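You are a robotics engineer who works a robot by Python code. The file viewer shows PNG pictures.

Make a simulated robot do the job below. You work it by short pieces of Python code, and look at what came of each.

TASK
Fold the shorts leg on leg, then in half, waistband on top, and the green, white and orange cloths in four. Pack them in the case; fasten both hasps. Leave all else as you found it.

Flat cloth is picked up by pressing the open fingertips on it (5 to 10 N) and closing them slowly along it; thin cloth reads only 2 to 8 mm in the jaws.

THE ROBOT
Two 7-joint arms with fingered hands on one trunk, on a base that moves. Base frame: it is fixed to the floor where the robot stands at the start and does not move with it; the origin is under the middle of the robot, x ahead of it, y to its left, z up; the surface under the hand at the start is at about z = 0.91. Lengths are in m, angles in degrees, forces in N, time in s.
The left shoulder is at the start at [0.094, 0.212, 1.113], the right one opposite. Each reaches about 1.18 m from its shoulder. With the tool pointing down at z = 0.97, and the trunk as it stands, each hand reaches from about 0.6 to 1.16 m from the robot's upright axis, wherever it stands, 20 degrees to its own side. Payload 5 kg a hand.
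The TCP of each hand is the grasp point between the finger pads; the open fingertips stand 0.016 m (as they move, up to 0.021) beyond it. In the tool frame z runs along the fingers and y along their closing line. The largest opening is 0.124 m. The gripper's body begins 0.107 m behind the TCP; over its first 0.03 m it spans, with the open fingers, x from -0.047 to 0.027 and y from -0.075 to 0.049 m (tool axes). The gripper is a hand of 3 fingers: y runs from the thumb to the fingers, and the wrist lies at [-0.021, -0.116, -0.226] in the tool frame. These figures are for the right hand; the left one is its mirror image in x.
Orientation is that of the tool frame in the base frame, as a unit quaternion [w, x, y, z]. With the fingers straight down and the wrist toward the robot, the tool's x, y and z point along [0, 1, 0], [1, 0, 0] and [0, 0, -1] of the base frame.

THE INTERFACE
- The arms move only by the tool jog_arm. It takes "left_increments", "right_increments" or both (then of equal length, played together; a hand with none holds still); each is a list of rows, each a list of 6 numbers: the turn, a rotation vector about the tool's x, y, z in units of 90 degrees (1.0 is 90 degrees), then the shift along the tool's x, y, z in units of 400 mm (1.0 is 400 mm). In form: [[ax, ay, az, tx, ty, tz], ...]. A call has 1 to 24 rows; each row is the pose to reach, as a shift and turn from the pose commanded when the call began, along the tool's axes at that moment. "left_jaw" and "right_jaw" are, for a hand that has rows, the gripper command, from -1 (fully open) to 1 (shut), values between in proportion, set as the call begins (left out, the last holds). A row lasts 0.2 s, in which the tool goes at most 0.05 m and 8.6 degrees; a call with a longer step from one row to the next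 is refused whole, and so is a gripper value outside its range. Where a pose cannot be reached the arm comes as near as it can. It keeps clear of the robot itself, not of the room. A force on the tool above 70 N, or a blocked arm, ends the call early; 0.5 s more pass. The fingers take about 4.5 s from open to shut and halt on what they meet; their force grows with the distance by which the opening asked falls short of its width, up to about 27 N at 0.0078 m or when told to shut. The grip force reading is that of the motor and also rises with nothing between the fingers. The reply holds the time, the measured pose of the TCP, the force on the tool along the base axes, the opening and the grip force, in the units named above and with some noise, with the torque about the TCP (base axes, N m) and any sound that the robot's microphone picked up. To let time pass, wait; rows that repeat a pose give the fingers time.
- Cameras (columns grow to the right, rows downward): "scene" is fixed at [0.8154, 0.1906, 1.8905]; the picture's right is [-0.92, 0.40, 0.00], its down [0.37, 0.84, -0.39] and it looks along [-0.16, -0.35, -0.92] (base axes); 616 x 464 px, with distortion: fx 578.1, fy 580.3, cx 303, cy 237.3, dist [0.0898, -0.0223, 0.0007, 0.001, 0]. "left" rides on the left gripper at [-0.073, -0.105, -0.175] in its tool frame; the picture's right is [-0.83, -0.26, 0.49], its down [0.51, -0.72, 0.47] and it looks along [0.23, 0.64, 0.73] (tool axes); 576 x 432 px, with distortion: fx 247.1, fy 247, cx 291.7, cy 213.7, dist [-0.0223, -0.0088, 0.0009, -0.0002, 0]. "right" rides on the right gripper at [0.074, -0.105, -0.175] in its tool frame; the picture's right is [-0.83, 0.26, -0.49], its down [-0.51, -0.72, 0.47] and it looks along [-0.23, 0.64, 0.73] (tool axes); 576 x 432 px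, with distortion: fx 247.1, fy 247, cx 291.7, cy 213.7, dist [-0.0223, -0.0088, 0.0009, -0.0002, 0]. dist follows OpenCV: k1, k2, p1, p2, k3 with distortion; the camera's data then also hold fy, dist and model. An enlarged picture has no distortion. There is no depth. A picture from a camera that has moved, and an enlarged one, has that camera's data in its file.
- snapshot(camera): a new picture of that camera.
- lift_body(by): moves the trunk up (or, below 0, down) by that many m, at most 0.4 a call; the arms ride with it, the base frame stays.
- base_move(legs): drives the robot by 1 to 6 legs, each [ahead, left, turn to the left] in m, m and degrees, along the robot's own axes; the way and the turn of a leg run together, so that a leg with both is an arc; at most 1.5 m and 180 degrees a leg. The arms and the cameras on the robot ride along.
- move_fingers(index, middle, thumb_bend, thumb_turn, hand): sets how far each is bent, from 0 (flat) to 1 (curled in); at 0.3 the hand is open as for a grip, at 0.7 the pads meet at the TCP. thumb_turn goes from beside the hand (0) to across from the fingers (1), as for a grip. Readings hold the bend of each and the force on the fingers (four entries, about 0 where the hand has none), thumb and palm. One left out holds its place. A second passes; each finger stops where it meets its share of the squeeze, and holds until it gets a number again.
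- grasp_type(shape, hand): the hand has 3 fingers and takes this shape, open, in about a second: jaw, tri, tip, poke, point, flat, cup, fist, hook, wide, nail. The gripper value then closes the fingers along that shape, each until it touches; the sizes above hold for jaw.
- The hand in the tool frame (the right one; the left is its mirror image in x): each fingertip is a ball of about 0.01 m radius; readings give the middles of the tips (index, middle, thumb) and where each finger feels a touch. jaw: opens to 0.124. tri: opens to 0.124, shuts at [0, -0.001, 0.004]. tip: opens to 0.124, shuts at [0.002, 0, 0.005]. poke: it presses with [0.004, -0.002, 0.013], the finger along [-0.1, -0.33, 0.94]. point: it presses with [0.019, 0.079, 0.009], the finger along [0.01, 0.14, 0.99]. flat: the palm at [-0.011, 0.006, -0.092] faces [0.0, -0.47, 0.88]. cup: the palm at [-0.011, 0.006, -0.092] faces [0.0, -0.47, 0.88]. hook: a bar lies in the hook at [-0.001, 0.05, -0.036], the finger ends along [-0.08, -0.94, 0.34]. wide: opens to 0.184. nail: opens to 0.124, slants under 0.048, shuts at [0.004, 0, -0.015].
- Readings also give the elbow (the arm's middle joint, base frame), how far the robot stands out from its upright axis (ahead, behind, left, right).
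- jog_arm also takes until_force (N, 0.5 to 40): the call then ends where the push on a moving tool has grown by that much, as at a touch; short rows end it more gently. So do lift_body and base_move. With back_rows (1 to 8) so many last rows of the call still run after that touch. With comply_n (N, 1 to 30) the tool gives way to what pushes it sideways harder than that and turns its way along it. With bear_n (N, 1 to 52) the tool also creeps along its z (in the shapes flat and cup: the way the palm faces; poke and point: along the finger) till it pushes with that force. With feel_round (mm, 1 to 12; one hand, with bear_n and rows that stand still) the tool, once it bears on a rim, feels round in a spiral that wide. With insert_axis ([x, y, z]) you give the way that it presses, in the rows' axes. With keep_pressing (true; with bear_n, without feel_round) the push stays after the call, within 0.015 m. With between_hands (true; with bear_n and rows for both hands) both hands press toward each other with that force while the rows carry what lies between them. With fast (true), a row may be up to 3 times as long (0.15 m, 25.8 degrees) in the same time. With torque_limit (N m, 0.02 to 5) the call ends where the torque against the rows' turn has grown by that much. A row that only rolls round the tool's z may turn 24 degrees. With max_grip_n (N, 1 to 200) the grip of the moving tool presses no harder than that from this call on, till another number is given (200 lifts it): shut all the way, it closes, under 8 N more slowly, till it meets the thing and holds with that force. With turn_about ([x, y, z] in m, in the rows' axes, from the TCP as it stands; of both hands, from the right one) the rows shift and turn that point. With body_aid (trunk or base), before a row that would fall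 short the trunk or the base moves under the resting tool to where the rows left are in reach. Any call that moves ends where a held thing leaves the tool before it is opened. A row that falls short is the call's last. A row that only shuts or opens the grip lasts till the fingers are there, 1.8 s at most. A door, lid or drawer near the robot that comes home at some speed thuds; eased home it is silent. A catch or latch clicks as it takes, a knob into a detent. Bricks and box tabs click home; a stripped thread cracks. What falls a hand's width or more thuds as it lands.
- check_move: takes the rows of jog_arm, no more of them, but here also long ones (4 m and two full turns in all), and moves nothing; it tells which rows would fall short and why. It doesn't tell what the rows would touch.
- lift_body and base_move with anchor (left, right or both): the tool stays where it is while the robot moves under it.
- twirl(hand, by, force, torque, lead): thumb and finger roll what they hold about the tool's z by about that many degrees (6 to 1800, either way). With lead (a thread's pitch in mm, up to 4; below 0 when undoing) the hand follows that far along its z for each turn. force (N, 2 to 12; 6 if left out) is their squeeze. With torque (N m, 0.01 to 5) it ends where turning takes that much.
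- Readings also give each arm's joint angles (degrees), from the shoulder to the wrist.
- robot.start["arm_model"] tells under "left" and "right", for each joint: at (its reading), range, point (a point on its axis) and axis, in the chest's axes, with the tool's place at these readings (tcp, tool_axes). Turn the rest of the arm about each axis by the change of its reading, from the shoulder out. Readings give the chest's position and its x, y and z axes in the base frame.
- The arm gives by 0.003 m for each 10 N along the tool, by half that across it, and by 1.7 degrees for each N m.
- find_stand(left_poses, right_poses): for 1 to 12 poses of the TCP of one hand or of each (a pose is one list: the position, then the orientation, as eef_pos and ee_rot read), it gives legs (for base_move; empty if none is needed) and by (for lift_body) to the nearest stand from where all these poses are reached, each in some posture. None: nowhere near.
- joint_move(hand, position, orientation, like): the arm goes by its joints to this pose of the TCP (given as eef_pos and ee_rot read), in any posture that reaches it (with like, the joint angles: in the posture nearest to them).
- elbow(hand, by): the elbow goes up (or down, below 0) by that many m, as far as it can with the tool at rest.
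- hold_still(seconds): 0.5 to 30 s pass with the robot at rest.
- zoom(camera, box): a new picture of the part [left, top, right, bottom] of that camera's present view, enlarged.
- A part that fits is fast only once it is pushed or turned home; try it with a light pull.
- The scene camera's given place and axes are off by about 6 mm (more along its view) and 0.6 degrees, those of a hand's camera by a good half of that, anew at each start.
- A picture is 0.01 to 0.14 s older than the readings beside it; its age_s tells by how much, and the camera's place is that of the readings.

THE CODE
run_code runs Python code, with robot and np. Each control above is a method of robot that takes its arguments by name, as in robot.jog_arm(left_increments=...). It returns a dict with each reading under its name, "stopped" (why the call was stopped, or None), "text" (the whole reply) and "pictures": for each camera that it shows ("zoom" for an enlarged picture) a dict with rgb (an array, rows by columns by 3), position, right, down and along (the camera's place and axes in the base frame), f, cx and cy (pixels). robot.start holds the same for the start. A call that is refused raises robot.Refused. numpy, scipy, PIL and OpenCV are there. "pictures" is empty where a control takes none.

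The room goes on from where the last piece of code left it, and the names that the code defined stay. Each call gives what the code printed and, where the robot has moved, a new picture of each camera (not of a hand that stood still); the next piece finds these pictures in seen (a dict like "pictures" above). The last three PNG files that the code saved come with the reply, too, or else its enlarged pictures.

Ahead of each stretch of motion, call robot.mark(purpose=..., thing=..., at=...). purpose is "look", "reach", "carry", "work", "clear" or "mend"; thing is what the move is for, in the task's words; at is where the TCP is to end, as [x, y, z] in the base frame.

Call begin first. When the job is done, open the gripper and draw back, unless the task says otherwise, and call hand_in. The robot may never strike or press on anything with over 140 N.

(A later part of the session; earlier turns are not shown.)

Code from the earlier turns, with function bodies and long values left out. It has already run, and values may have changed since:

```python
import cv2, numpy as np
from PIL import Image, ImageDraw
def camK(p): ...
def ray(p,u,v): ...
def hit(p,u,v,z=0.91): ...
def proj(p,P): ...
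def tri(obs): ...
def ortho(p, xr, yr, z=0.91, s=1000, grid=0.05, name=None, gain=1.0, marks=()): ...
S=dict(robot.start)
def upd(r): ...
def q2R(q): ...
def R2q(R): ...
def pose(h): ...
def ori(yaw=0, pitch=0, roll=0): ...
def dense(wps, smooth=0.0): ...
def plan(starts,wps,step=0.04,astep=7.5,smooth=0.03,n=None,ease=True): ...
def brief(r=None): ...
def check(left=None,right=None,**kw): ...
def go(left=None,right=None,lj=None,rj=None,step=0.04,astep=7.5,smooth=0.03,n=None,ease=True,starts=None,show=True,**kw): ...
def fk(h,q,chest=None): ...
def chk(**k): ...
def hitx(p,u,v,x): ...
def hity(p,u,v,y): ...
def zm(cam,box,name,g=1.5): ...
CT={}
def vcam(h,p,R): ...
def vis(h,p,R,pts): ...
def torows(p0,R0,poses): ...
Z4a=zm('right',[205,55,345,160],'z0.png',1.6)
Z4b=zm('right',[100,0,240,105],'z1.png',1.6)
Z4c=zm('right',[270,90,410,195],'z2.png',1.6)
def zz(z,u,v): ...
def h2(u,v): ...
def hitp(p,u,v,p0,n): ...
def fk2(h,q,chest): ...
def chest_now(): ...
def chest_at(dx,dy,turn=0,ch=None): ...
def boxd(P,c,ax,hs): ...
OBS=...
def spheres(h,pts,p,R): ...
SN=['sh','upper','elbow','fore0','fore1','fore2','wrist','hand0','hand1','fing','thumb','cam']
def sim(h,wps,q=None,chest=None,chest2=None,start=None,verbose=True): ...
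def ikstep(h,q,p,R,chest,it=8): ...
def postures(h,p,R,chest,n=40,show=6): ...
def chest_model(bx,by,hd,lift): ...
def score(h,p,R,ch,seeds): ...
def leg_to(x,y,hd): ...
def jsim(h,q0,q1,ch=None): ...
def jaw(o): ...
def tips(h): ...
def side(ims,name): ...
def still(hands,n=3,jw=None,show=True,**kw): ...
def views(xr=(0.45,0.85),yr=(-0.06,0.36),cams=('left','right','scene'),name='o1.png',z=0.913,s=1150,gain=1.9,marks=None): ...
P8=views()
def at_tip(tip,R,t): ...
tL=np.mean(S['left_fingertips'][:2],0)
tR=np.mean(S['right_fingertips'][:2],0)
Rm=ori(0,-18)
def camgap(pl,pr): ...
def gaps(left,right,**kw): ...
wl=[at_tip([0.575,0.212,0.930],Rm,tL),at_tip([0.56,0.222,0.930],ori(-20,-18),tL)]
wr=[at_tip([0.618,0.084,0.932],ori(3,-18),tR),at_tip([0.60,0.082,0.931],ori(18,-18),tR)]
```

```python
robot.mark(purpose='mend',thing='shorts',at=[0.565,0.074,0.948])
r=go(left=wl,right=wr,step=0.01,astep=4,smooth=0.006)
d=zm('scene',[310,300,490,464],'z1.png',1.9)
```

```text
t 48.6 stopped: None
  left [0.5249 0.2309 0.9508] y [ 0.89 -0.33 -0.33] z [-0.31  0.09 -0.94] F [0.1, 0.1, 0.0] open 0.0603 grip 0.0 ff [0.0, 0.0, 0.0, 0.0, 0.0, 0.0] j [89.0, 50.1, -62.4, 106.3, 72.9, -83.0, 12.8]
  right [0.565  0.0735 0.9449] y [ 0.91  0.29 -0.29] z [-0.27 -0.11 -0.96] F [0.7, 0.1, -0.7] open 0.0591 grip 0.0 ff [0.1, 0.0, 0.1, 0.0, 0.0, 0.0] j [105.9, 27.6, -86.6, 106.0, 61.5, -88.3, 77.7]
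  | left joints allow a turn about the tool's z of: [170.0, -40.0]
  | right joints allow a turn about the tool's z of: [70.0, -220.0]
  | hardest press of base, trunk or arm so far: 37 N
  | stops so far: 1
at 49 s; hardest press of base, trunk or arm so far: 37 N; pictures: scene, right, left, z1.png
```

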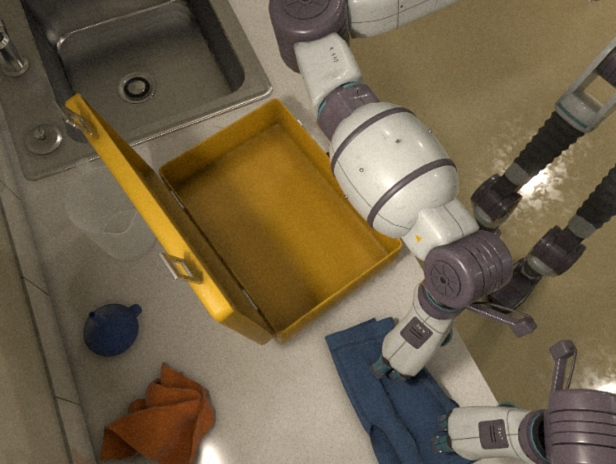

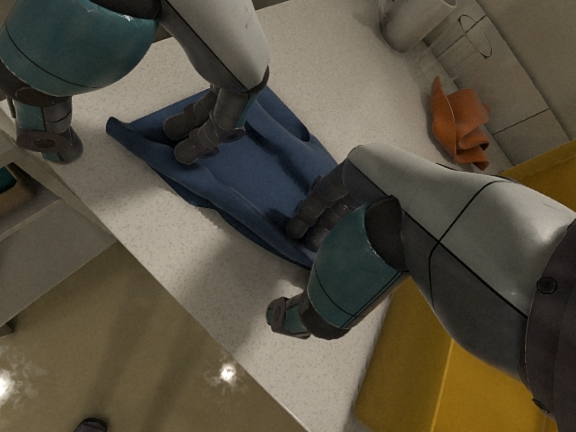

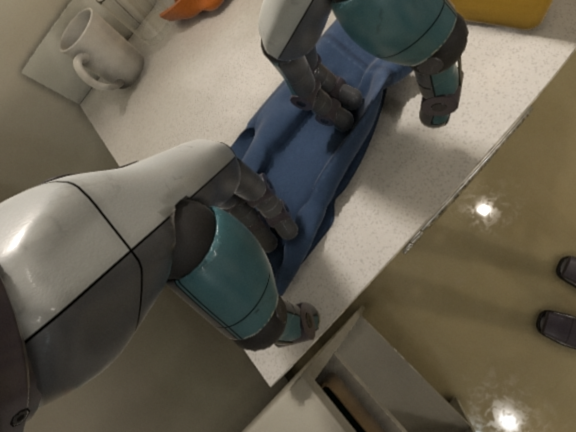

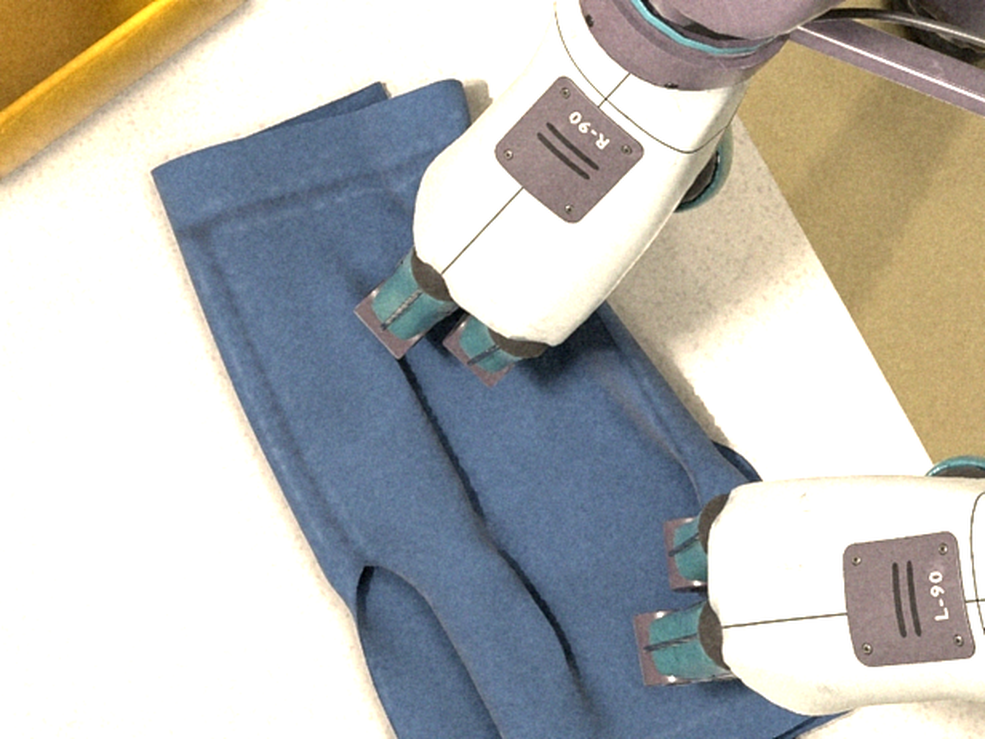

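```python
wl=[at_tip([0.53,0.224,0.929],ori(-20,-18),tL),at_tip([0.52,0.226,0.945],ori(-20,-18),tL),at_tip([0.58,0.245,1.0],ori(-20,-10),tL)]
wr=[at_tip([0.565,0.08,0.929],ori(18,-18),tR),at_tip([0.552,0.078,0.945],ori(18,-18),tR),at_tip([0.60,0.045,1.0],ori(18,-10),tR)]
g=gaps(wl,wr,step=0.015,smooth=0.008)
r=go(left=wl,right=wr,step=0.015,smooth=0.008)
P10=views()
d=zm('scene',[310,300,490,464],'z1.png',1.9)
```

```text
hand gap [0.004, 0.007, 0.011, 0.011, 0.019, 0.03, 0.042, 0.054, 0.066, 0.072]
t 51.1 stopped: stopped in row 7 (left hand): the arm was blocked (forearm on something outside); the commanded pose is now the measured one
  left [0.4928 0.2347 0.9644] y [ 0.89 -0.34 -0.29] z [-0.28  0.09 -0.96] F [-0.1, 0.0, 0.1] open 0.0603 grip 0.1 ff [0.1, 0.0, 0.0, 0.0, 0.0, 0.0] j [84.6, 53.4, -56.5, 112.3, 72.2, -84.2, 13.1]
  right [0.5228 0.0667 0.9651] y [ 0.91  0.3  -0.29] z [-0.27 -0.09 -0.96] F [0.1, -0.3, -0.6] open 0.0591 grip 0.1 ff [0.0, 0.0, 0.0, 0.0, 0.0, 0.0] j [105.9, 28.7, -84.7, 112.5, 62.4, -91.2, 82.1]
  | left joints allow a turn about the tool's z of: [180.0, -50.0]
  | right joints allow a turn about the tool's z of: [130.0, -230.0]
  | the left forearm leant on something, up to 74 N
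  | hardest press of base, trunk or arm so far: 71 N
  | stops so far: 2
  | stopped in row 7 (left hand): the arm was blocked (forearm on something outside); the commanded pose is now the measured one
at 51 s; hardest press of base, trunk or arm so far: 71 N; pictures: scene, right, left, o1.png, z1.png
```

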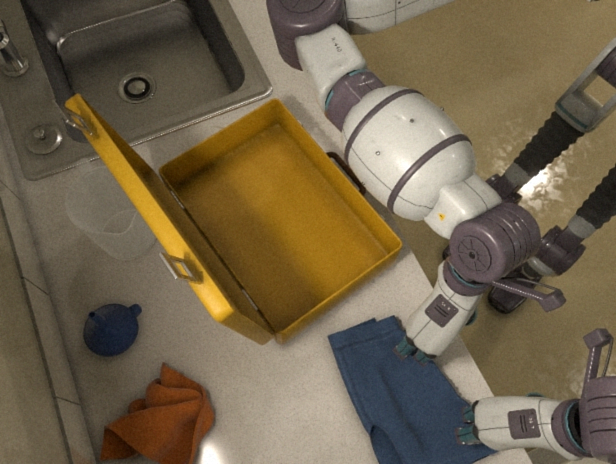

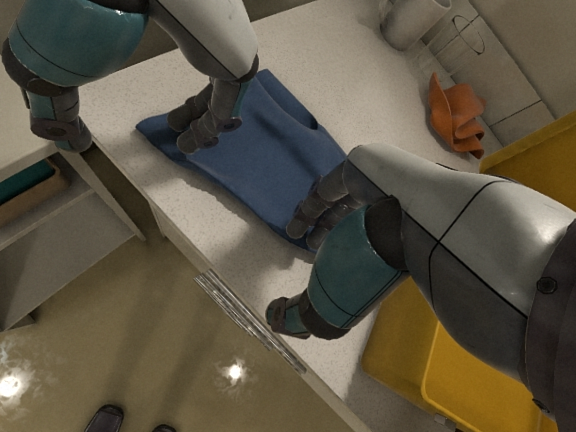

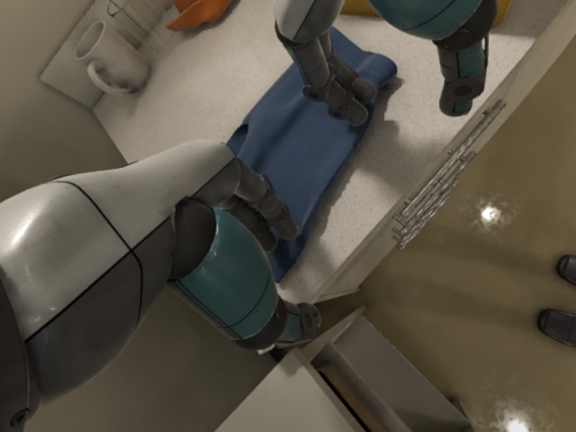

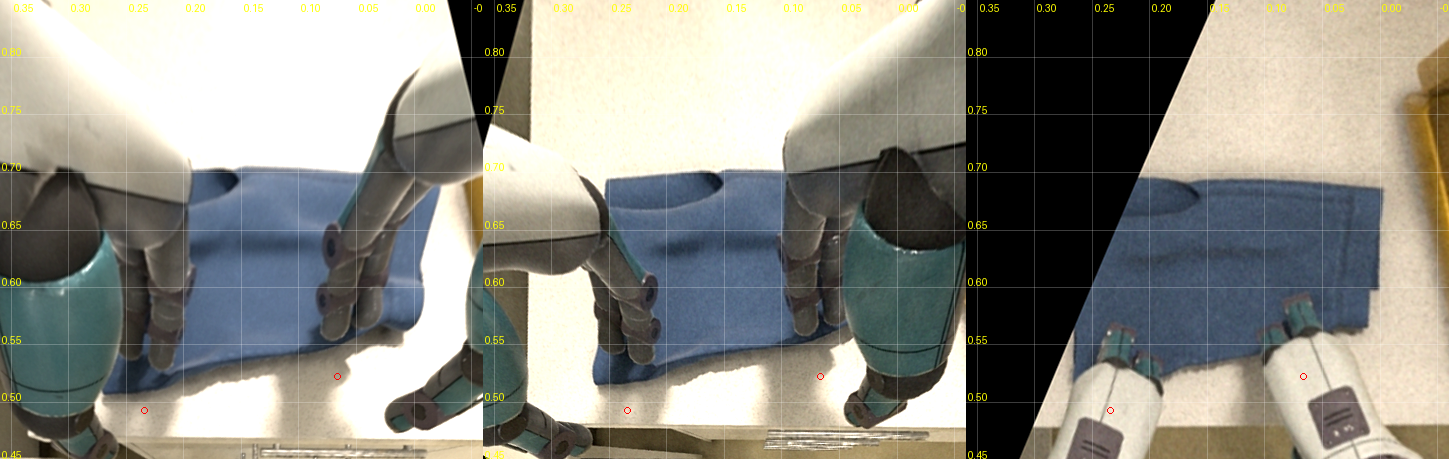

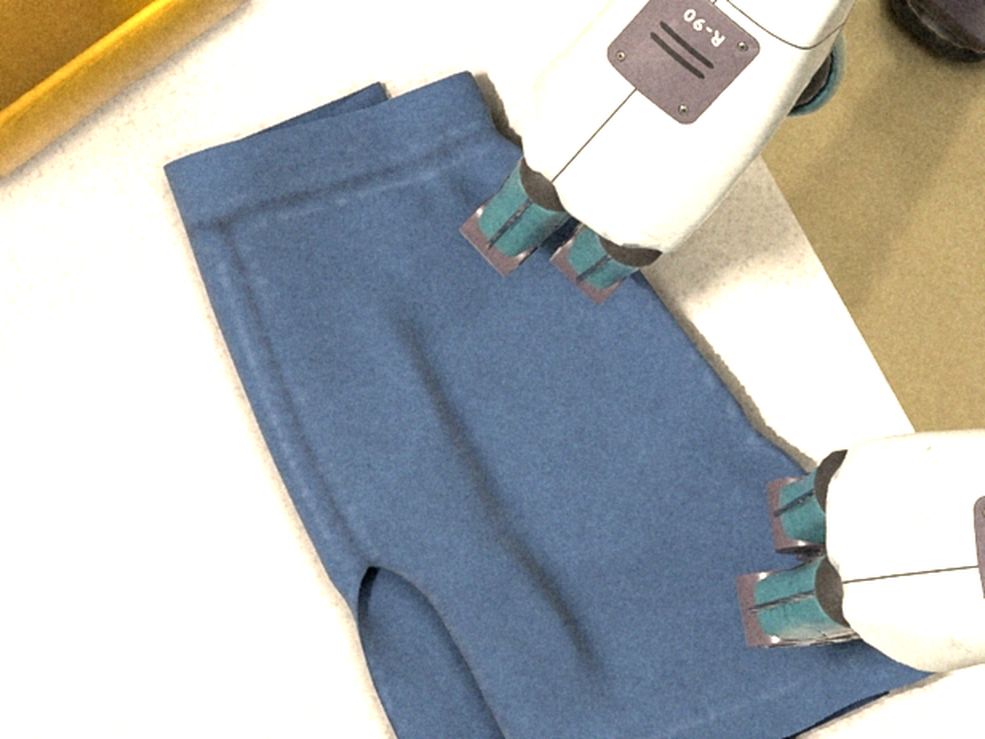

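```python
print(S['left_elbow'],S['stands out'],S['robot x, y, heading'])
print(fk(  'left',S['left_joint angles'])[2])
for zt in (1.172,1.176,1.18):
    print(zt,[hit(*zz(Z4b,u,v),zt).round(3) for u,v in [(100,85),(700,490)]],hit(*zz(Z4a,420,395),zt),hit(*zz(Z4c,335,420),zt))
# shelf end seen from the left camera
print(tri([(P8['left'],95,158),zz(Z4c,335,420)]))
for y in (0.54,0.56,0.58):print(hity(P8['left'],95,158,y),hity(P8['left'],99,166,y),hity(P8['left'],5,190,y))
Image.fromarray(np.clip(P8['left']['rgb'][120:240,0:160]*1.6,0,255).astype(np.uint8)).resize((960,720),Image.LANCZOS).save('z0.png')
```

```text
[0.082, 0.4829, 1.1172] [0.75, 0.26, 0.67, 0.48] [-0.065, -0.1738, 18.0]
[[-0.0401 -0.0308  1.2591]
 [-0.0662  0.0488  1.2591]
 [-0.0324  0.1812  1.2152]
 [ 0.0815  0.4826  1.1174]
 [ 0.2168  0.4342  1.1423]
 [ 0.4594  0.2721  1.2134]
 [ 0.4767  0.2651  1.1616]]
1.172 [array([-0.037,  0.56 ,  1.172]), array([0.273, 0.592, 1.172])] [0.5314 0.6037 1.172 ] [0.7782 0.5473 1.172 ]
1.176 [array([-0.022,  0.532,  1.176]), array([0.279, 0.563, 1.176])] [0.5303 0.5746 1.176 ] [0.77   0.5198 1.176 ]
1.18 [array([-0.007,  0.504,  1.18 ]), array([0.286, 0.534, 1.18 ])] [0.5291 0.5455 1.18  ] [0.7618 0.4923 1.18  ]
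(array([0.7587, 0.4548, 1.1716]), [0.015489477311462382, 0.015489477311462458])
[0.8718 0.54   1.187 ] [0.8643 0.54   1.1707] [0.7029 0.54   1.1882]
[0.8957 0.56   1.1934] [0.8877 0.56   1.1763] [0.7178 0.56   1.1947]
[0.9195 0.58   1.1998] [0.9111 0.58   1.1819] [0.7326 0.58   1.2012]
at 51 s; hardest press of base, trunk or arm so far: 71 N; pictures: z0.png
```

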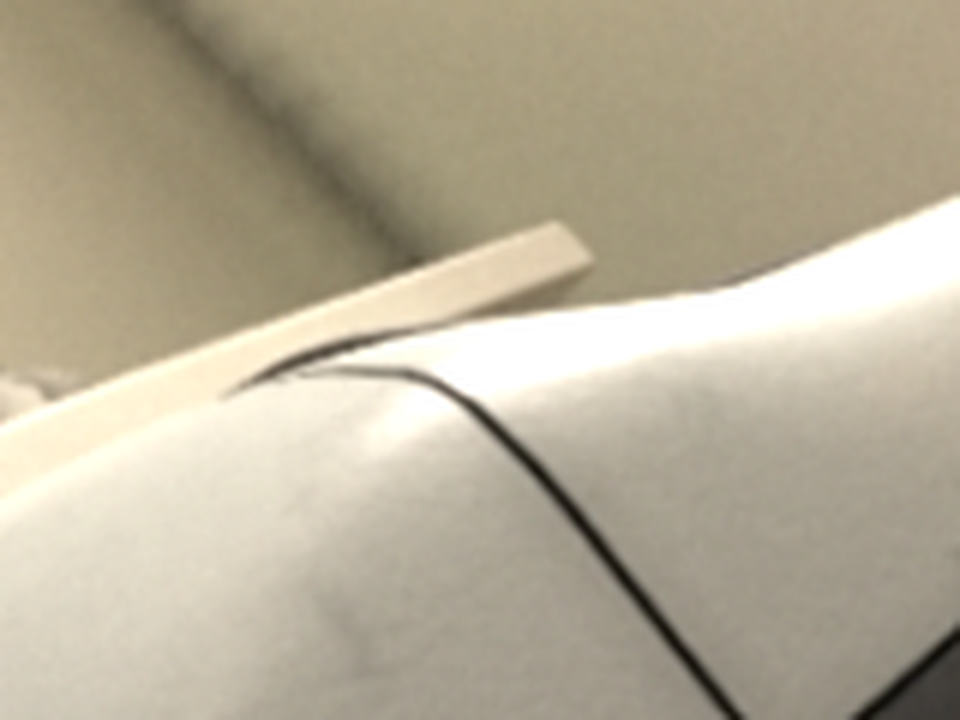

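```python
OBS['shelf']=(np.array([0.2,0.67,1.2]),np.eye(3),np.array([0.675,0.14,0.05]))
OBS['lowunit']=(np.array([0.18,0.555,0.435]),np.eye(3),np.array([0.29,0.255,0.435]))
def safety(pl,marg=0.02,ignore=(),verbose=True):
    ch=chest_now();ok=True;n=len(next(iter(pl.values())))
    for h in pl:
        q=np.array(S[h+'_joint angles'],float);p0,R0=pose(h)
        C,rr=spheres(h,fk2(h,q,ch)[2],p0,R0);d0={k:boxd(C,*o)-rr for k,o in OBS.items()};worst={};err=0
        for p,R in pl[h]:
            q,e,pts=ikstep(h,q,p,R,ch);err=max(err,e);C,rr=spheres(h,pts,p,R)
            for k,o in OBS.items():
                d=boxd(C,*o)-rr
                for j in range(len(d)):
                    m=(marg+0.01 if k=='shelf' else marg) if j<7 else 0.003
                    if j>=7 and k in ignore: continue
                    if d[j]<m and d[j]<d0[k][j]-0.002: worst[(k,SN[j])]=min(worst.get((k,SN[j]),9),round(float(d[j]),3))
        if worst or err>0.004: ok=False
        if verbose: print(' sim',h,'q',q.round(0),'elbow',pts[3].round(2),'err %.3f'%err,worst or '')
    g0=camgap(pose('left'),pose('right'))
    g=min(camgap(pl['left'][i] if 'left' in pl else pose('left'),pl['right'][i] if 'right' in pl else pose('right')) for i in range(n))
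    if g<0.012 and g<g0-0.002: ok=False;print(' hands too close',round(g,3))
    return ok
_go=go
def go(left=None,right=None,force=False,ignore=(),dry=False,**kw):
    wps={h:w for h,w in (('left',left),('right',right)) if w}
    pl=plan({h:pose(h) for h in wps},wps,kw.get('step',0.04),kw.get('astep',7.5),kw.get('smooth',0.03),kw.get('n'),kw.get('ease',True))
    ok=safety(pl,ignore=ignore)
    if dry: return ok
    if not ok and not force: raise RuntimeError('not moved: clearance check failed')
    r=_go(left=left,right=right,**kw)
    if r['stopped'] and 'until_force' not in kw and 'torque_limit' not in kw: raise RuntimeError(r['stopped'])
    return r
robot.mark(purpose='mend',thing='left arm away from the shelf; top leg of the shorts',at=[0.60,0.09,0.955])
wl=[([0.54,0.225,0.975],ori(-18,-18)),([0.68,0.25,1.02],ori(-15,-18)),([0.80,0.27,1.07],ori(-10,-20))]
wr=[at_tip([0.585,0.06,0.97],ori(18,-18),tR),at_tip([0.632,0.095,0.955],ori(10,-18),tR)]
r=go(left=wl,right=wr,step=0.035)
print(S['left_elbow'])
```

```text
sim left q [110.  18. -63.  45.  69. -87.  -4.] elbow [0.34 0.3  1.23] err 0.000 
 sim right q [109.  25. -86. 100.  66. -89.  82.] elbow [ 0.54 -0.38  1.21] err 0.000 
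 hands too close 0.001
Traceback (most recent call last):
  File "code44", line 36, in <module>
    r=go(left=wl,right=wr,step=0.035)
  File "code44", line 29, in go
    if not ok and not force: raise RuntimeError('not moved: clearance check failed')
                             ^^^^^^^^^^^^^^^^^^^^^^^^^^^^^^^^^^^^^^^^^^^^^^^^^^^^^^^
RuntimeError: not moved: clearance check failed
at 51 s; hardest press of base, trunk or arm so far: 71 N; pictures: none, as the robot has not moved
```

```python
wl=[([0.54,0.235,0.975],ori(-20,-18)),([0.68,0.26,1.02],ori(-20,-18)),([0.80,0.27,1.07],ori(-15,-20))]
wr=[at_tip([0.58,0.045,0.97],ori(20,-18),tR),at_tip([0.62,0.06,0.965],ori(20,-18),tR),at_tip([0.632,0.095,0.955],ori(15,-18),tR)]
gaps(wl,wr,step=0.035)
r=go(left=wl,right=wr,step=0.035)
print(S['left_elbow'])
P11=views(cams=('right','scene'))
```

```text
hand gap [0.013, 0.019, 0.036, 0.054, 0.072, 0.087, 0.104, 0.117, 0.127, 0.143, 0.152]
 sim left q [110.  17. -63.  44.  71. -87. -10.] elbow [0.34 0.3  1.23] err 0.000 
 sim right q [109.  26. -86. 100.  66. -88.  77.] elbow [ 0.54 -0.38  1.21] err 0.000 
t 53.8 stopped: None
  left [0.7992 0.2694 1.0703] y [ 0.91 -0.24 -0.34] z [-0.33  0.09 -0.94] F [-0.2, 0.0, -0.3] open 0.0603 grip 0.1 ff [0.1, 0.1, 0.0, 0.0, 0.1, 0.0] j [109.4, 17.2, -60.7, 44.6, 68.7, -87.7, -10.0]
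  right [0.5965 0.0887 0.9726] y [ 0.91  0.25 -0.32] z [-0.31 -0.08 -0.95] F [0.2, -1.1, -0.5] open 0.0591 grip 0.1 ff [0.1, 0.1, 0.0, 0.0, 0.1, 0.0] j [106.9, 25.8, -83.3, 99.9, 64.8, -89.5, 75.7]
  | left joints allow a turn about the tool's z of: [20.0, -100.0]
  | right joints allow a turn about the tool's z of: [130.0, -210.0]
  | hardest press of base, trunk or arm so far: 71 N
  | stops so far: 2
[0.341, 0.2999, 1.2258]
at 54 s; hardest press of base, trunk or arm so far: 71 N; pictures: scene, right, left, o1.png
```

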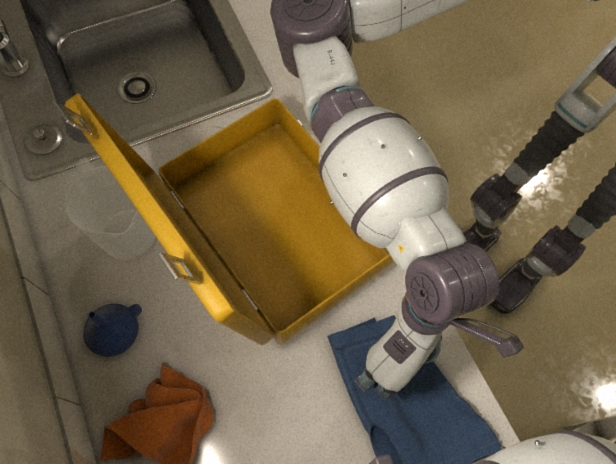

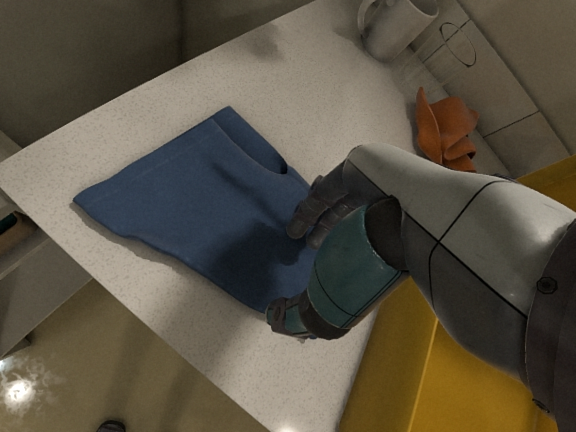

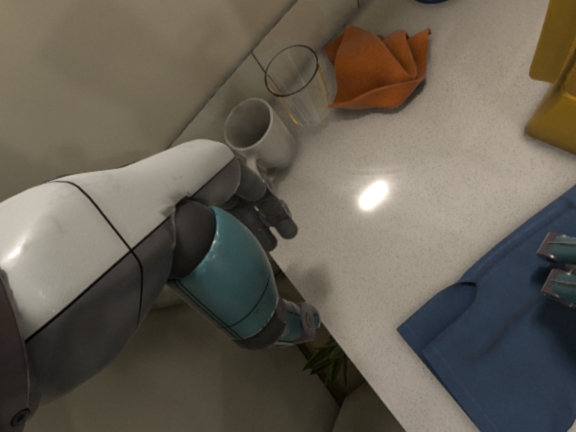

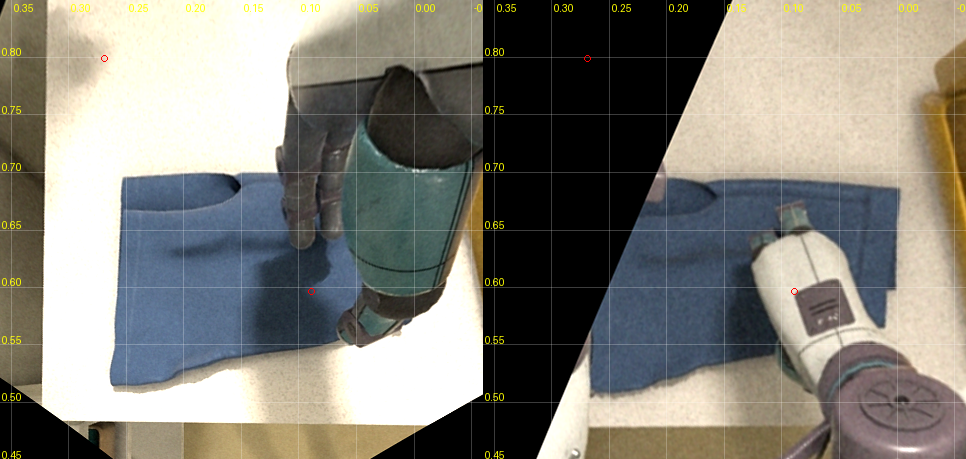

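```python
Rm=ori(12,-18)
robot.mark(purpose='mend',thing='shorts',at=[0.625,0.10,0.942])
r=go(right=[at_tip([0.632,0.11,0.935],Rm,tR),at_tip([0.632,0.11,0.9245],Rm,tR)],step=0.008,smooth=0.004,show=False);print(S['right_ft_force'],tips('right'))
r=go(right=[at_tip([0.652,0.11,0.9245],Rm,tR)],step=0.005)
P12=views(cams=('left','right','scene'))
```

```text
sim right q [106.  24. -86.  98.  63. -88.  80.] elbow [ 0.54 -0.37  1.19] err 0.000 
[0.9, -0.9, 0.2] [array([0.6296, 0.1224, 0.9242]), array([0.6353, 0.0978, 0.9239]), array([0.5573, 0.0983, 0.951 ])]
 sim right q [106.  24. -86.  95.  63. -87.  78.] elbow [ 0.54 -0.36  1.19] err 0.000 
t 57.0 stopped: None
  left [0.7995 0.2698 1.0701] y [ 0.91 -0.24 -0.34] z [-0.33  0.09 -0.94] F [-0.1, 0.0, 0.0] open 0.0603 grip 0.1 ff [0.0, 0.0, 0.0, 0.0, 0.1, 0.0] j [109.3, 17.2, -60.8, 44.7, 68.6, -87.5, -10.1]
  right [0.6159 0.1059 0.9423] y [ 0.93  0.2  -0.31] z [-0.3  -0.07 -0.95] F [-0.2, -0.5, -0.8] open 0.06 grip 0.1 ff [0.1, 0.1, 0.0, 0.0, 0.1, 0.0] j [105.3, 23.4, -84.7, 95.2, 62.1, -87.9, 77.3]
  | right joints allow a turn about the tool's z of: [130.0, -170.0]
  | hardest press of base, trunk or arm so far: 71 N
  | stops so far: 2
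at 57 s; hardest press of base, trunk or arm so far: 71 N; pictures: scene, right, o1.png
```

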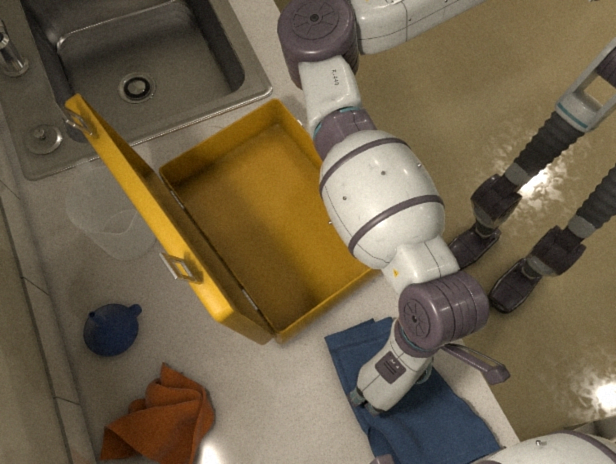

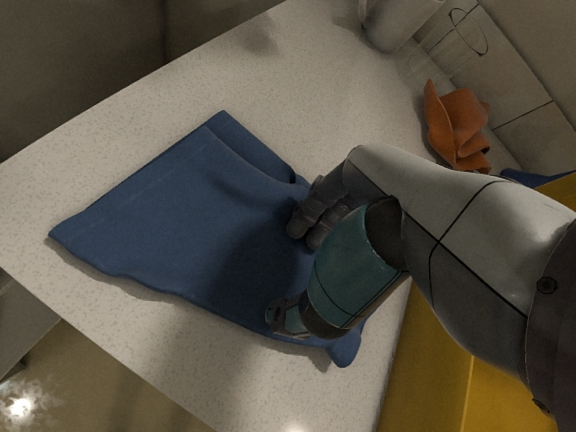

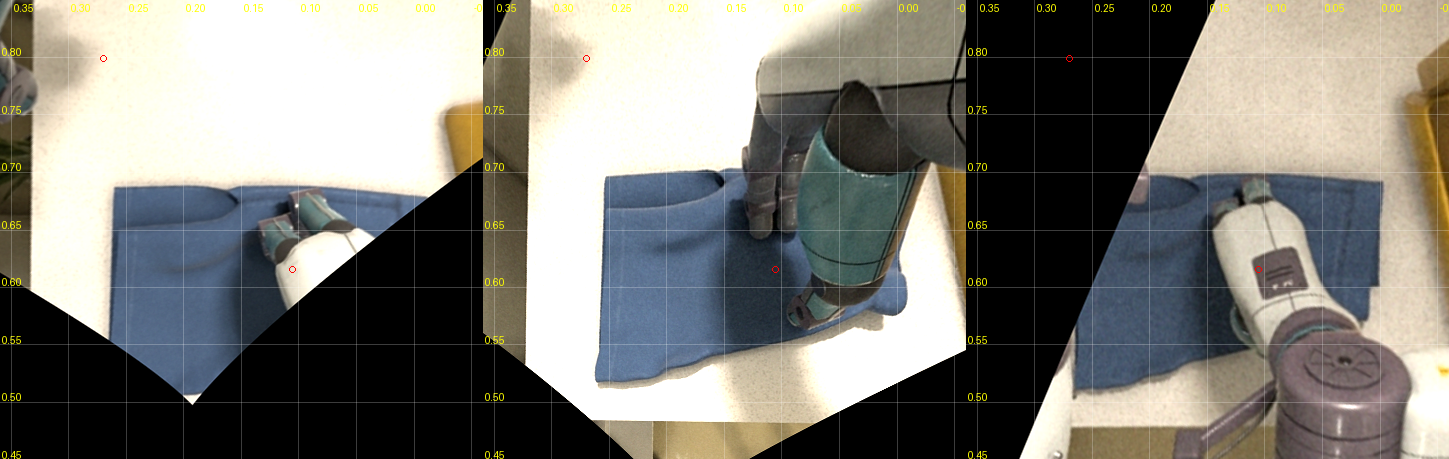

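```python
r=go(right=[at_tip([0.652,0.11,0.922],Rm,tR),at_tip([0.672,0.11,0.922],Rm,tR)],step=0.005,smooth=0.002)
print(tips('right'))
P12=views(cams=('left','right','scene'))
```

```text
sim right q [106.  23. -85.  92.  63. -86.  75.] elbow [ 0.54 -0.36  1.19] err 0.000 
t 58.6 stopped: None
  left [0.7991 0.2697 1.0705] y [ 0.91 -0.24 -0.34] z [-0.33  0.09 -0.94] F [-0.1, 0.1, -0.1] open 0.0603 grip 0.0 ff [0.1, 0.0, 0.1, 0.0, 0.0, 0.0] j [109.3, 17.2, -60.8, 44.7, 68.6, -87.5, -10.1]
  right [0.6361 0.1057 0.94  ] y [ 0.93  0.2  -0.3 ] z [-0.3  -0.06 -0.95] F [-1.2, -0.3, 2.4] open 0.0597 grip 0.1 ff [0.0, 0.1, 0.0, 0.0, 0.1, 0.0] j [105.1, 23.2, -84.4, 92.3, 62.0, -86.9, 74.8]
  | right joints allow a turn about the tool's z of: [120.0, -160.0]
  | hardest press of base, trunk or arm so far: 71 N
  | stops so far: 2
[array([0.6696, 0.1221, 0.9222]), array([0.6737, 0.0969, 0.924 ]), array([0.5969, 0.0974, 0.9492])]
at 59 s; hardest press of base, trunk or arm so far: 71 N; pictures: scene, right, o1.png
```

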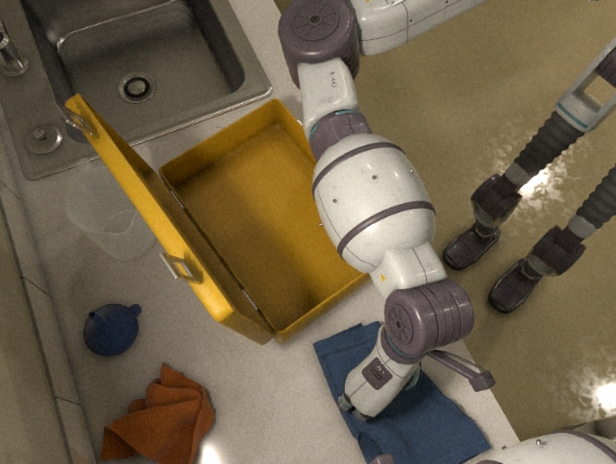

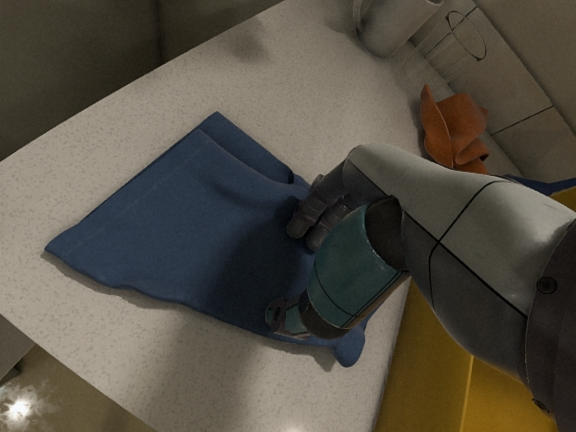

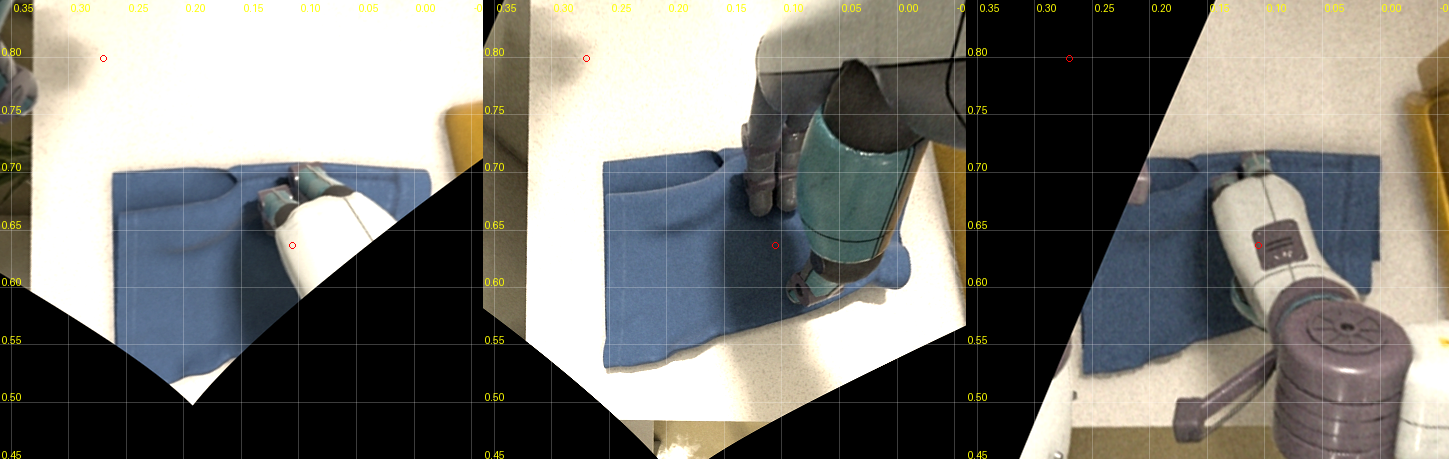

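```python
Rm=ori(15,0)
robot.mark(purpose='mend',thing='shorts',at=[0.553,0.13,0.926])
r=go(right=[at_tip([0.668,0.11,0.955],ori(12,-18),tR),([0.59,0.12,0.975],ori(15,-5)),([0.553,0.13,0.95],Rm)],rj=jaw(0.018),step=0.025,smooth=0.015)
print(tips('right'))
P13=views(cams=('right','scene'),marks=tips('right'),xr=(0.47,0.75),s=1600)
```

```text
sim right q [107.  22. -91. 111.  44. -90.  92.] elbow [ 0.54 -0.35  1.19] err 0.000 
t 60.3 stopped: None
  left [0.7996 0.2697 1.0704] y [ 0.91 -0.24 -0.34] z [-0.33  0.09 -0.94] F [-0.1, 0.0, 0.0] open 0.0603 grip 0.1 ff [0.0, 0.0, 0.0, 0.0, 0.1, 0.0] j [109.4, 17.3, -60.7, 44.7, 68.6, -87.6, -10.0]
  right [0.5533 0.1297 0.9499] y [ 0.97  0.26 -0.  ] z [-0.    0.01 -1.  ] F [0.0, -0.2, -0.5] open 0.0177 grip 0.1 ff [0.0, 0.1, 0.0, 0.0, 0.0, 0.0] j [106.2, 22.4, -90.1, 110.8, 43.7, -90.4, 91.6]
  | right joints allow a turn about the tool's z of: [90.0, -240.0]
  | hardest press of base, trunk or arm so far: 71 N
  | stops so far: 2
[array([0.5683, 0.1424, 0.9448]), array([0.5758, 0.1191, 0.9454]), array([0.5357, 0.1254, 0.947 ])]
at 60 s; hardest press of base, trunk or arm so far: 71 N; pictures: scene, right, o1.png
```

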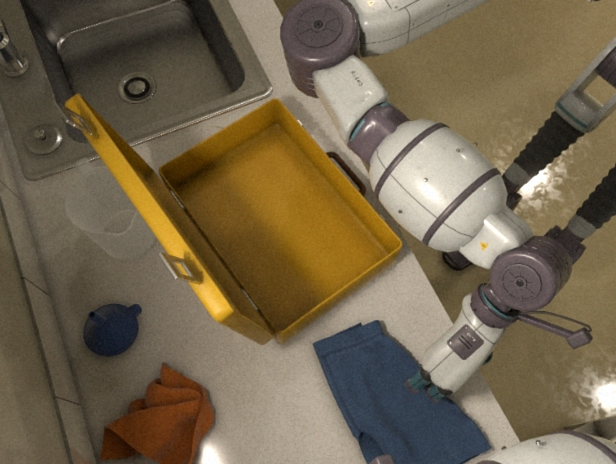

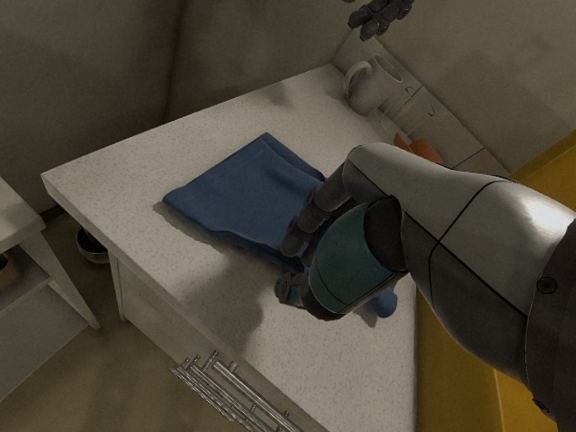

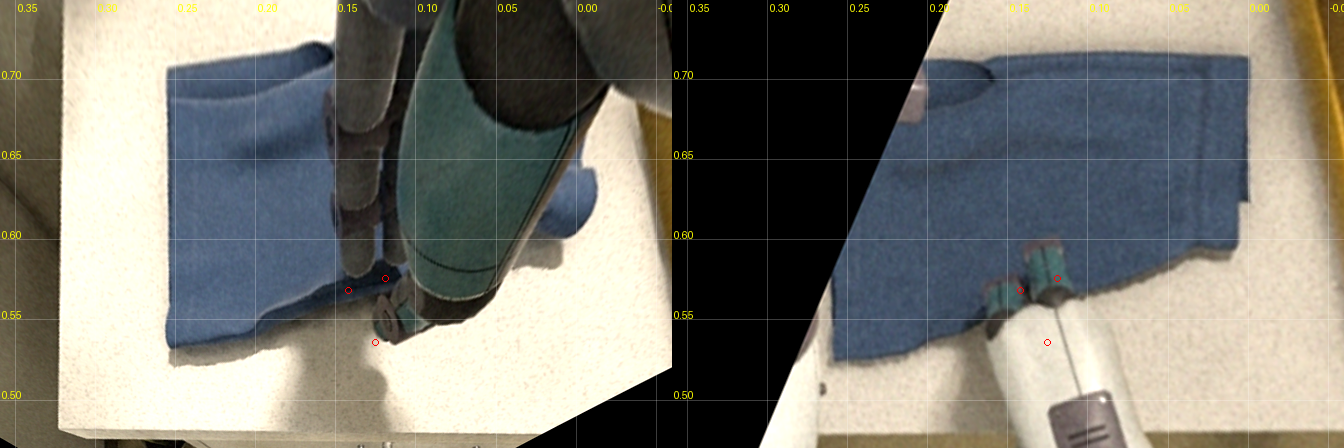

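```python
r=go(right=[([0.550,0.129,0.93],Rm)],step=0.015,show=False)
r=still(['right'],n=4,bear_n=6,show=False);print(S['right_eef_pos'],S['right_ft_force'])
r=still(['right'],n=2,jw=1,bear_n=6,show=False);print(S['right_eef_pos'],S['right_ft_force'],S['right_opening'])
r=go(right=[([0.556,0.13,0.95],Rm)],step=0.012)
a=zm('right',[190,180,370,330],'z0.png',2.2)
```

```text
sim right q [105.  22. -91. 111.  42. -90.  93.] elbow [ 0.54 -0.35  1.17] err 0.000 
[0.5506, 0.1298, 0.9261] [0.2, -0.6, 6.5]
[0.5507, 0.1297, 0.9264] [1.4, -0.2, 5.9] 0.0
 sim right q [106.  22. -90. 110.  44. -90.  91.] elbow [ 0.54 -0.35  1.18] err 0.000 
t 64.9 stopped: None
  left [0.7997 0.2698 1.0701] y [ 0.91 -0.24 -0.34] z [-0.33  0.09 -0.94] F [0.2, 0.1, 0.1] open 0.0603 grip 0.2 ff [0.0, 0.0, 0.0, 0.0, 0.0, 0.0] j [109.4, 17.3, -60.7, 44.7, 68.6, -87.6, -10.0]
  right [0.5557 0.1294 0.9472] y [ 0.97  0.25 -0.01] z [-0.01 -0.   -1.  ] F [0.5, -0.2, -0.7] open 0.0 grip 6.7 ff [0.0, 0.0, 0.0, 0.0, 0.0, 0.0] j [105.4, 22.2, -89.3, 110.2, 43.6, -91.1, 91.0]
  | right joints allow a turn about the tool's z of: [90.0, -240.0]
  | hardest press of base, trunk or arm so far: 71 N
  | stops so far: 2
at 65 s; hardest press of base, trunk or arm so far: 71 N; pictures: scene, right, z0.png
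```

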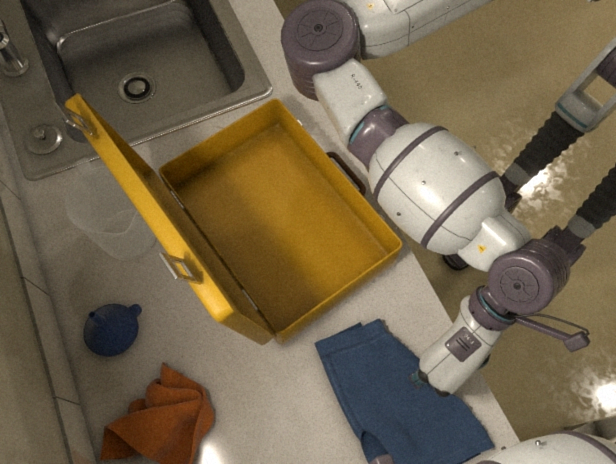

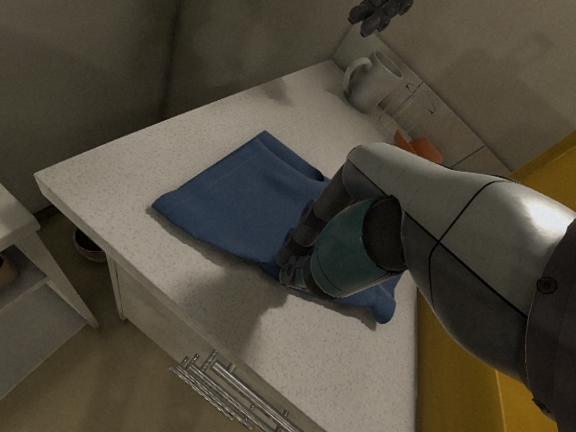

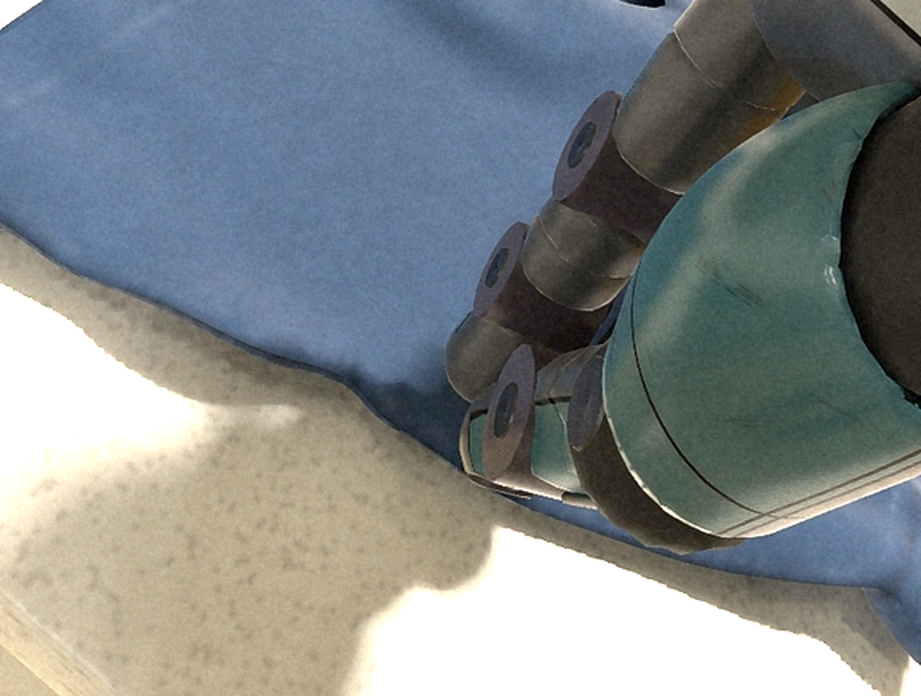

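```python
print(tips('right'),S['right_bend'])
P14=views(cams=('left','right','scene'),marks=tips('right'),xr=(0.47,0.75),yr=(-0.04,0.3),s=1400)
```

```text
[array([0.5606, 0.1387, 0.941 ]), array([0.5625, 0.1146, 0.9421]), array([0.5496, 0.1273, 0.9431])] [0.69, 0.71, 0.7, 1.0]
at 65 s; hardest press of base, trunk or arm so far: 71 N; pictures: o1.png
```

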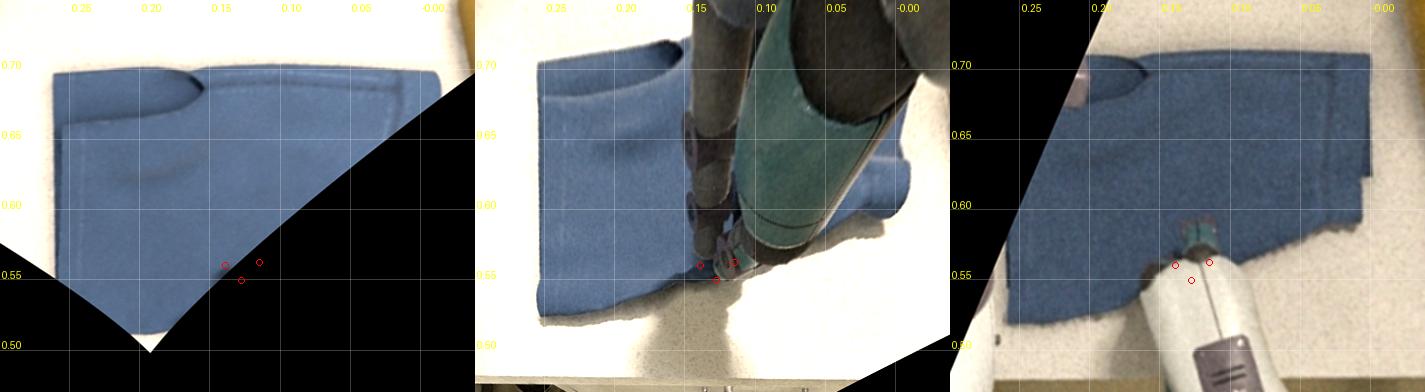

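```python
Rm=ori(115,1.2)
tT=np.array([0,-0.0719,0.0023]);tM=np.array([-0.0163,0.0716,0.0054])
p0=np.array([0.557,0.062,0.9205])-Rm@tT;print(p0,p0+Rm@tM)
robot.mark(purpose='mend',thing='shorts',at=[float(v) for v in p0])
r=go(right=[([0.545,0.125,0.975],ori(50)),(p0+[0,0,0.035],ori(105)),(p0+[0,0,0.012],Rm)],rj=-1,step=0.03,astep=6.5,smooth=0.01)
print(tips('right'))
P15=views(cams=('left','right','scene'),marks=tips('right'),xr=(0.47,0.75),yr=(-0.04,0.3),s=1400)
```

```text
[0.5266 0.1271 0.9243] [0.5111 0.199  0.9204]
 sim right q [103.  29. -85.  98. 100. -57. -35.] elbow [ 0.53 -0.41  1.17] err 0.000 
t 69.1 stopped: None
  left [0.7995 0.2697 1.0705] y [ 0.91 -0.24 -0.34] z [-0.33  0.09 -0.94] F [0.0, 0.4, 0.0] open 0.0603 grip 0.1 ff [0.1, 0.0, 0.0, 0.1, 0.0, 0.0] j [109.4, 17.3, -60.7, 44.7, 68.6, -87.6, -10.0]
  right [0.5269 0.1279 0.9363] y [-0.43  0.9   0.02] z [-0.01  0.02 -1.  ] F [-0.4, -0.1, -0.3] open 0.1152 grip 0.2 ff [0.0, 0.0, 0.0, 0.0, 0.0, 0.0] j [104.4, 28.9, -87.2, 97.4, 101.2, -56.0, -35.7]
  | right joints allow a turn about the tool's z of: [180.0, -150.0]
  | hardest press of base, trunk or arm so far: 71 N
  | stops so far: 2
[array([0.4879, 0.1879, 0.9335]), array([0.51  , 0.1999, 0.9328]), array([0.5578, 0.062 , 0.9332])]
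at 69 s; hardest press of base, trunk or arm so far: 71 N; pictures: scene, right, o1.png
```

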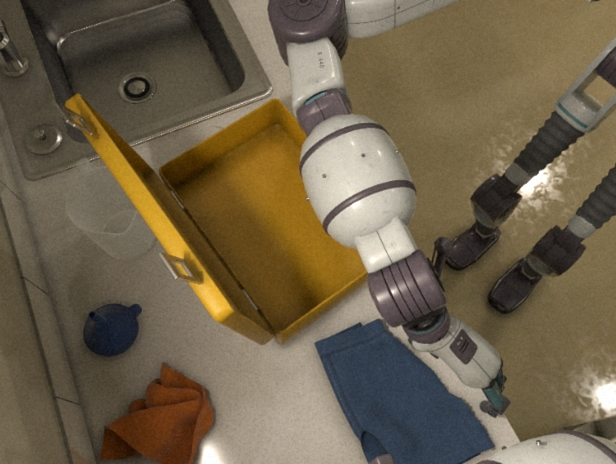

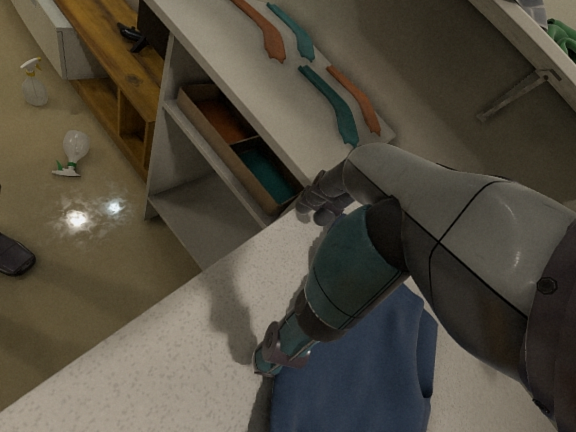

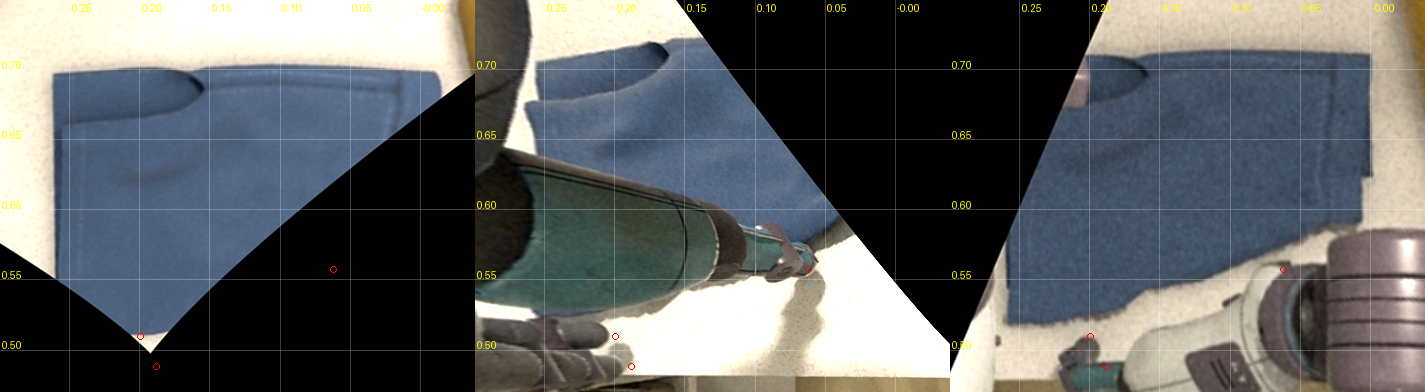

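```python
r=go(right=[(p0+[0,0,0.002],Rm)],step=0.008,show=False)
r=still(['right'],n=3,bear_n=2,show=False);print(S['right_eef_pos'],S['right_ft_force'],tips('right'))
p,R=pose('right')
r=go(right=[(p+[0.038,-0.003,0],R)],step=0.005,bear_n=2)
P16=views(cams=('left','right','scene'),marks=tips('right'),xr=(0.47,0.78),yr=(-0.04,0.3),s=1400)
```

```text
sim right q [103.  29. -87.  97. 100. -56. -36.] elbow [ 0.53 -0.41  1.17] err 0.000 
[0.5264, 0.1267, 0.9237] [-0.1, -0.3, -0.4] [array([0.488 , 0.1871, 0.9209]), array([0.5102, 0.1989, 0.9202]), array([0.5566, 0.0605, 0.9206])]
 sim right q [102.  28. -84.  92. 101. -59. -40.] elbow [ 0.53 -0.41  1.16] err 0.000 
t 75.3 stopped: None
  left [0.7991 0.2695 1.0706] y [ 0.91 -0.24 -0.34] z [-0.33  0.09 -0.94] F [0.1, 0.2, 0.0] open 0.0603 grip 0.0 ff [0.1, 0.0, 0.0, 0.1, 0.1, 0.0] j [109.4, 17.3, -60.7, 44.7, 68.6, -87.6, -10.0]
  right [0.564  0.1232 0.9227] y [-0.42  0.91  0.02] z [-0.01  0.02 -1.  ] F [-1.5, -1.1, 3.5] open 0.1128 grip 0.1 ff [0.1, 2.0, 0.0, 0.1, 2.2, 0.0] j [102.8, 28.5, -85.7, 92.0, 102.4, -57.7, -40.6]
  | right joints allow a turn about the tool's z of: [190.0, -140.0]
  | hardest press of base, trunk or arm so far: 71 N
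  | stops so far: 2
at 75 s; hardest press of base, trunk or arm so far: 71 N; pictures: scene, right, o1.png
```

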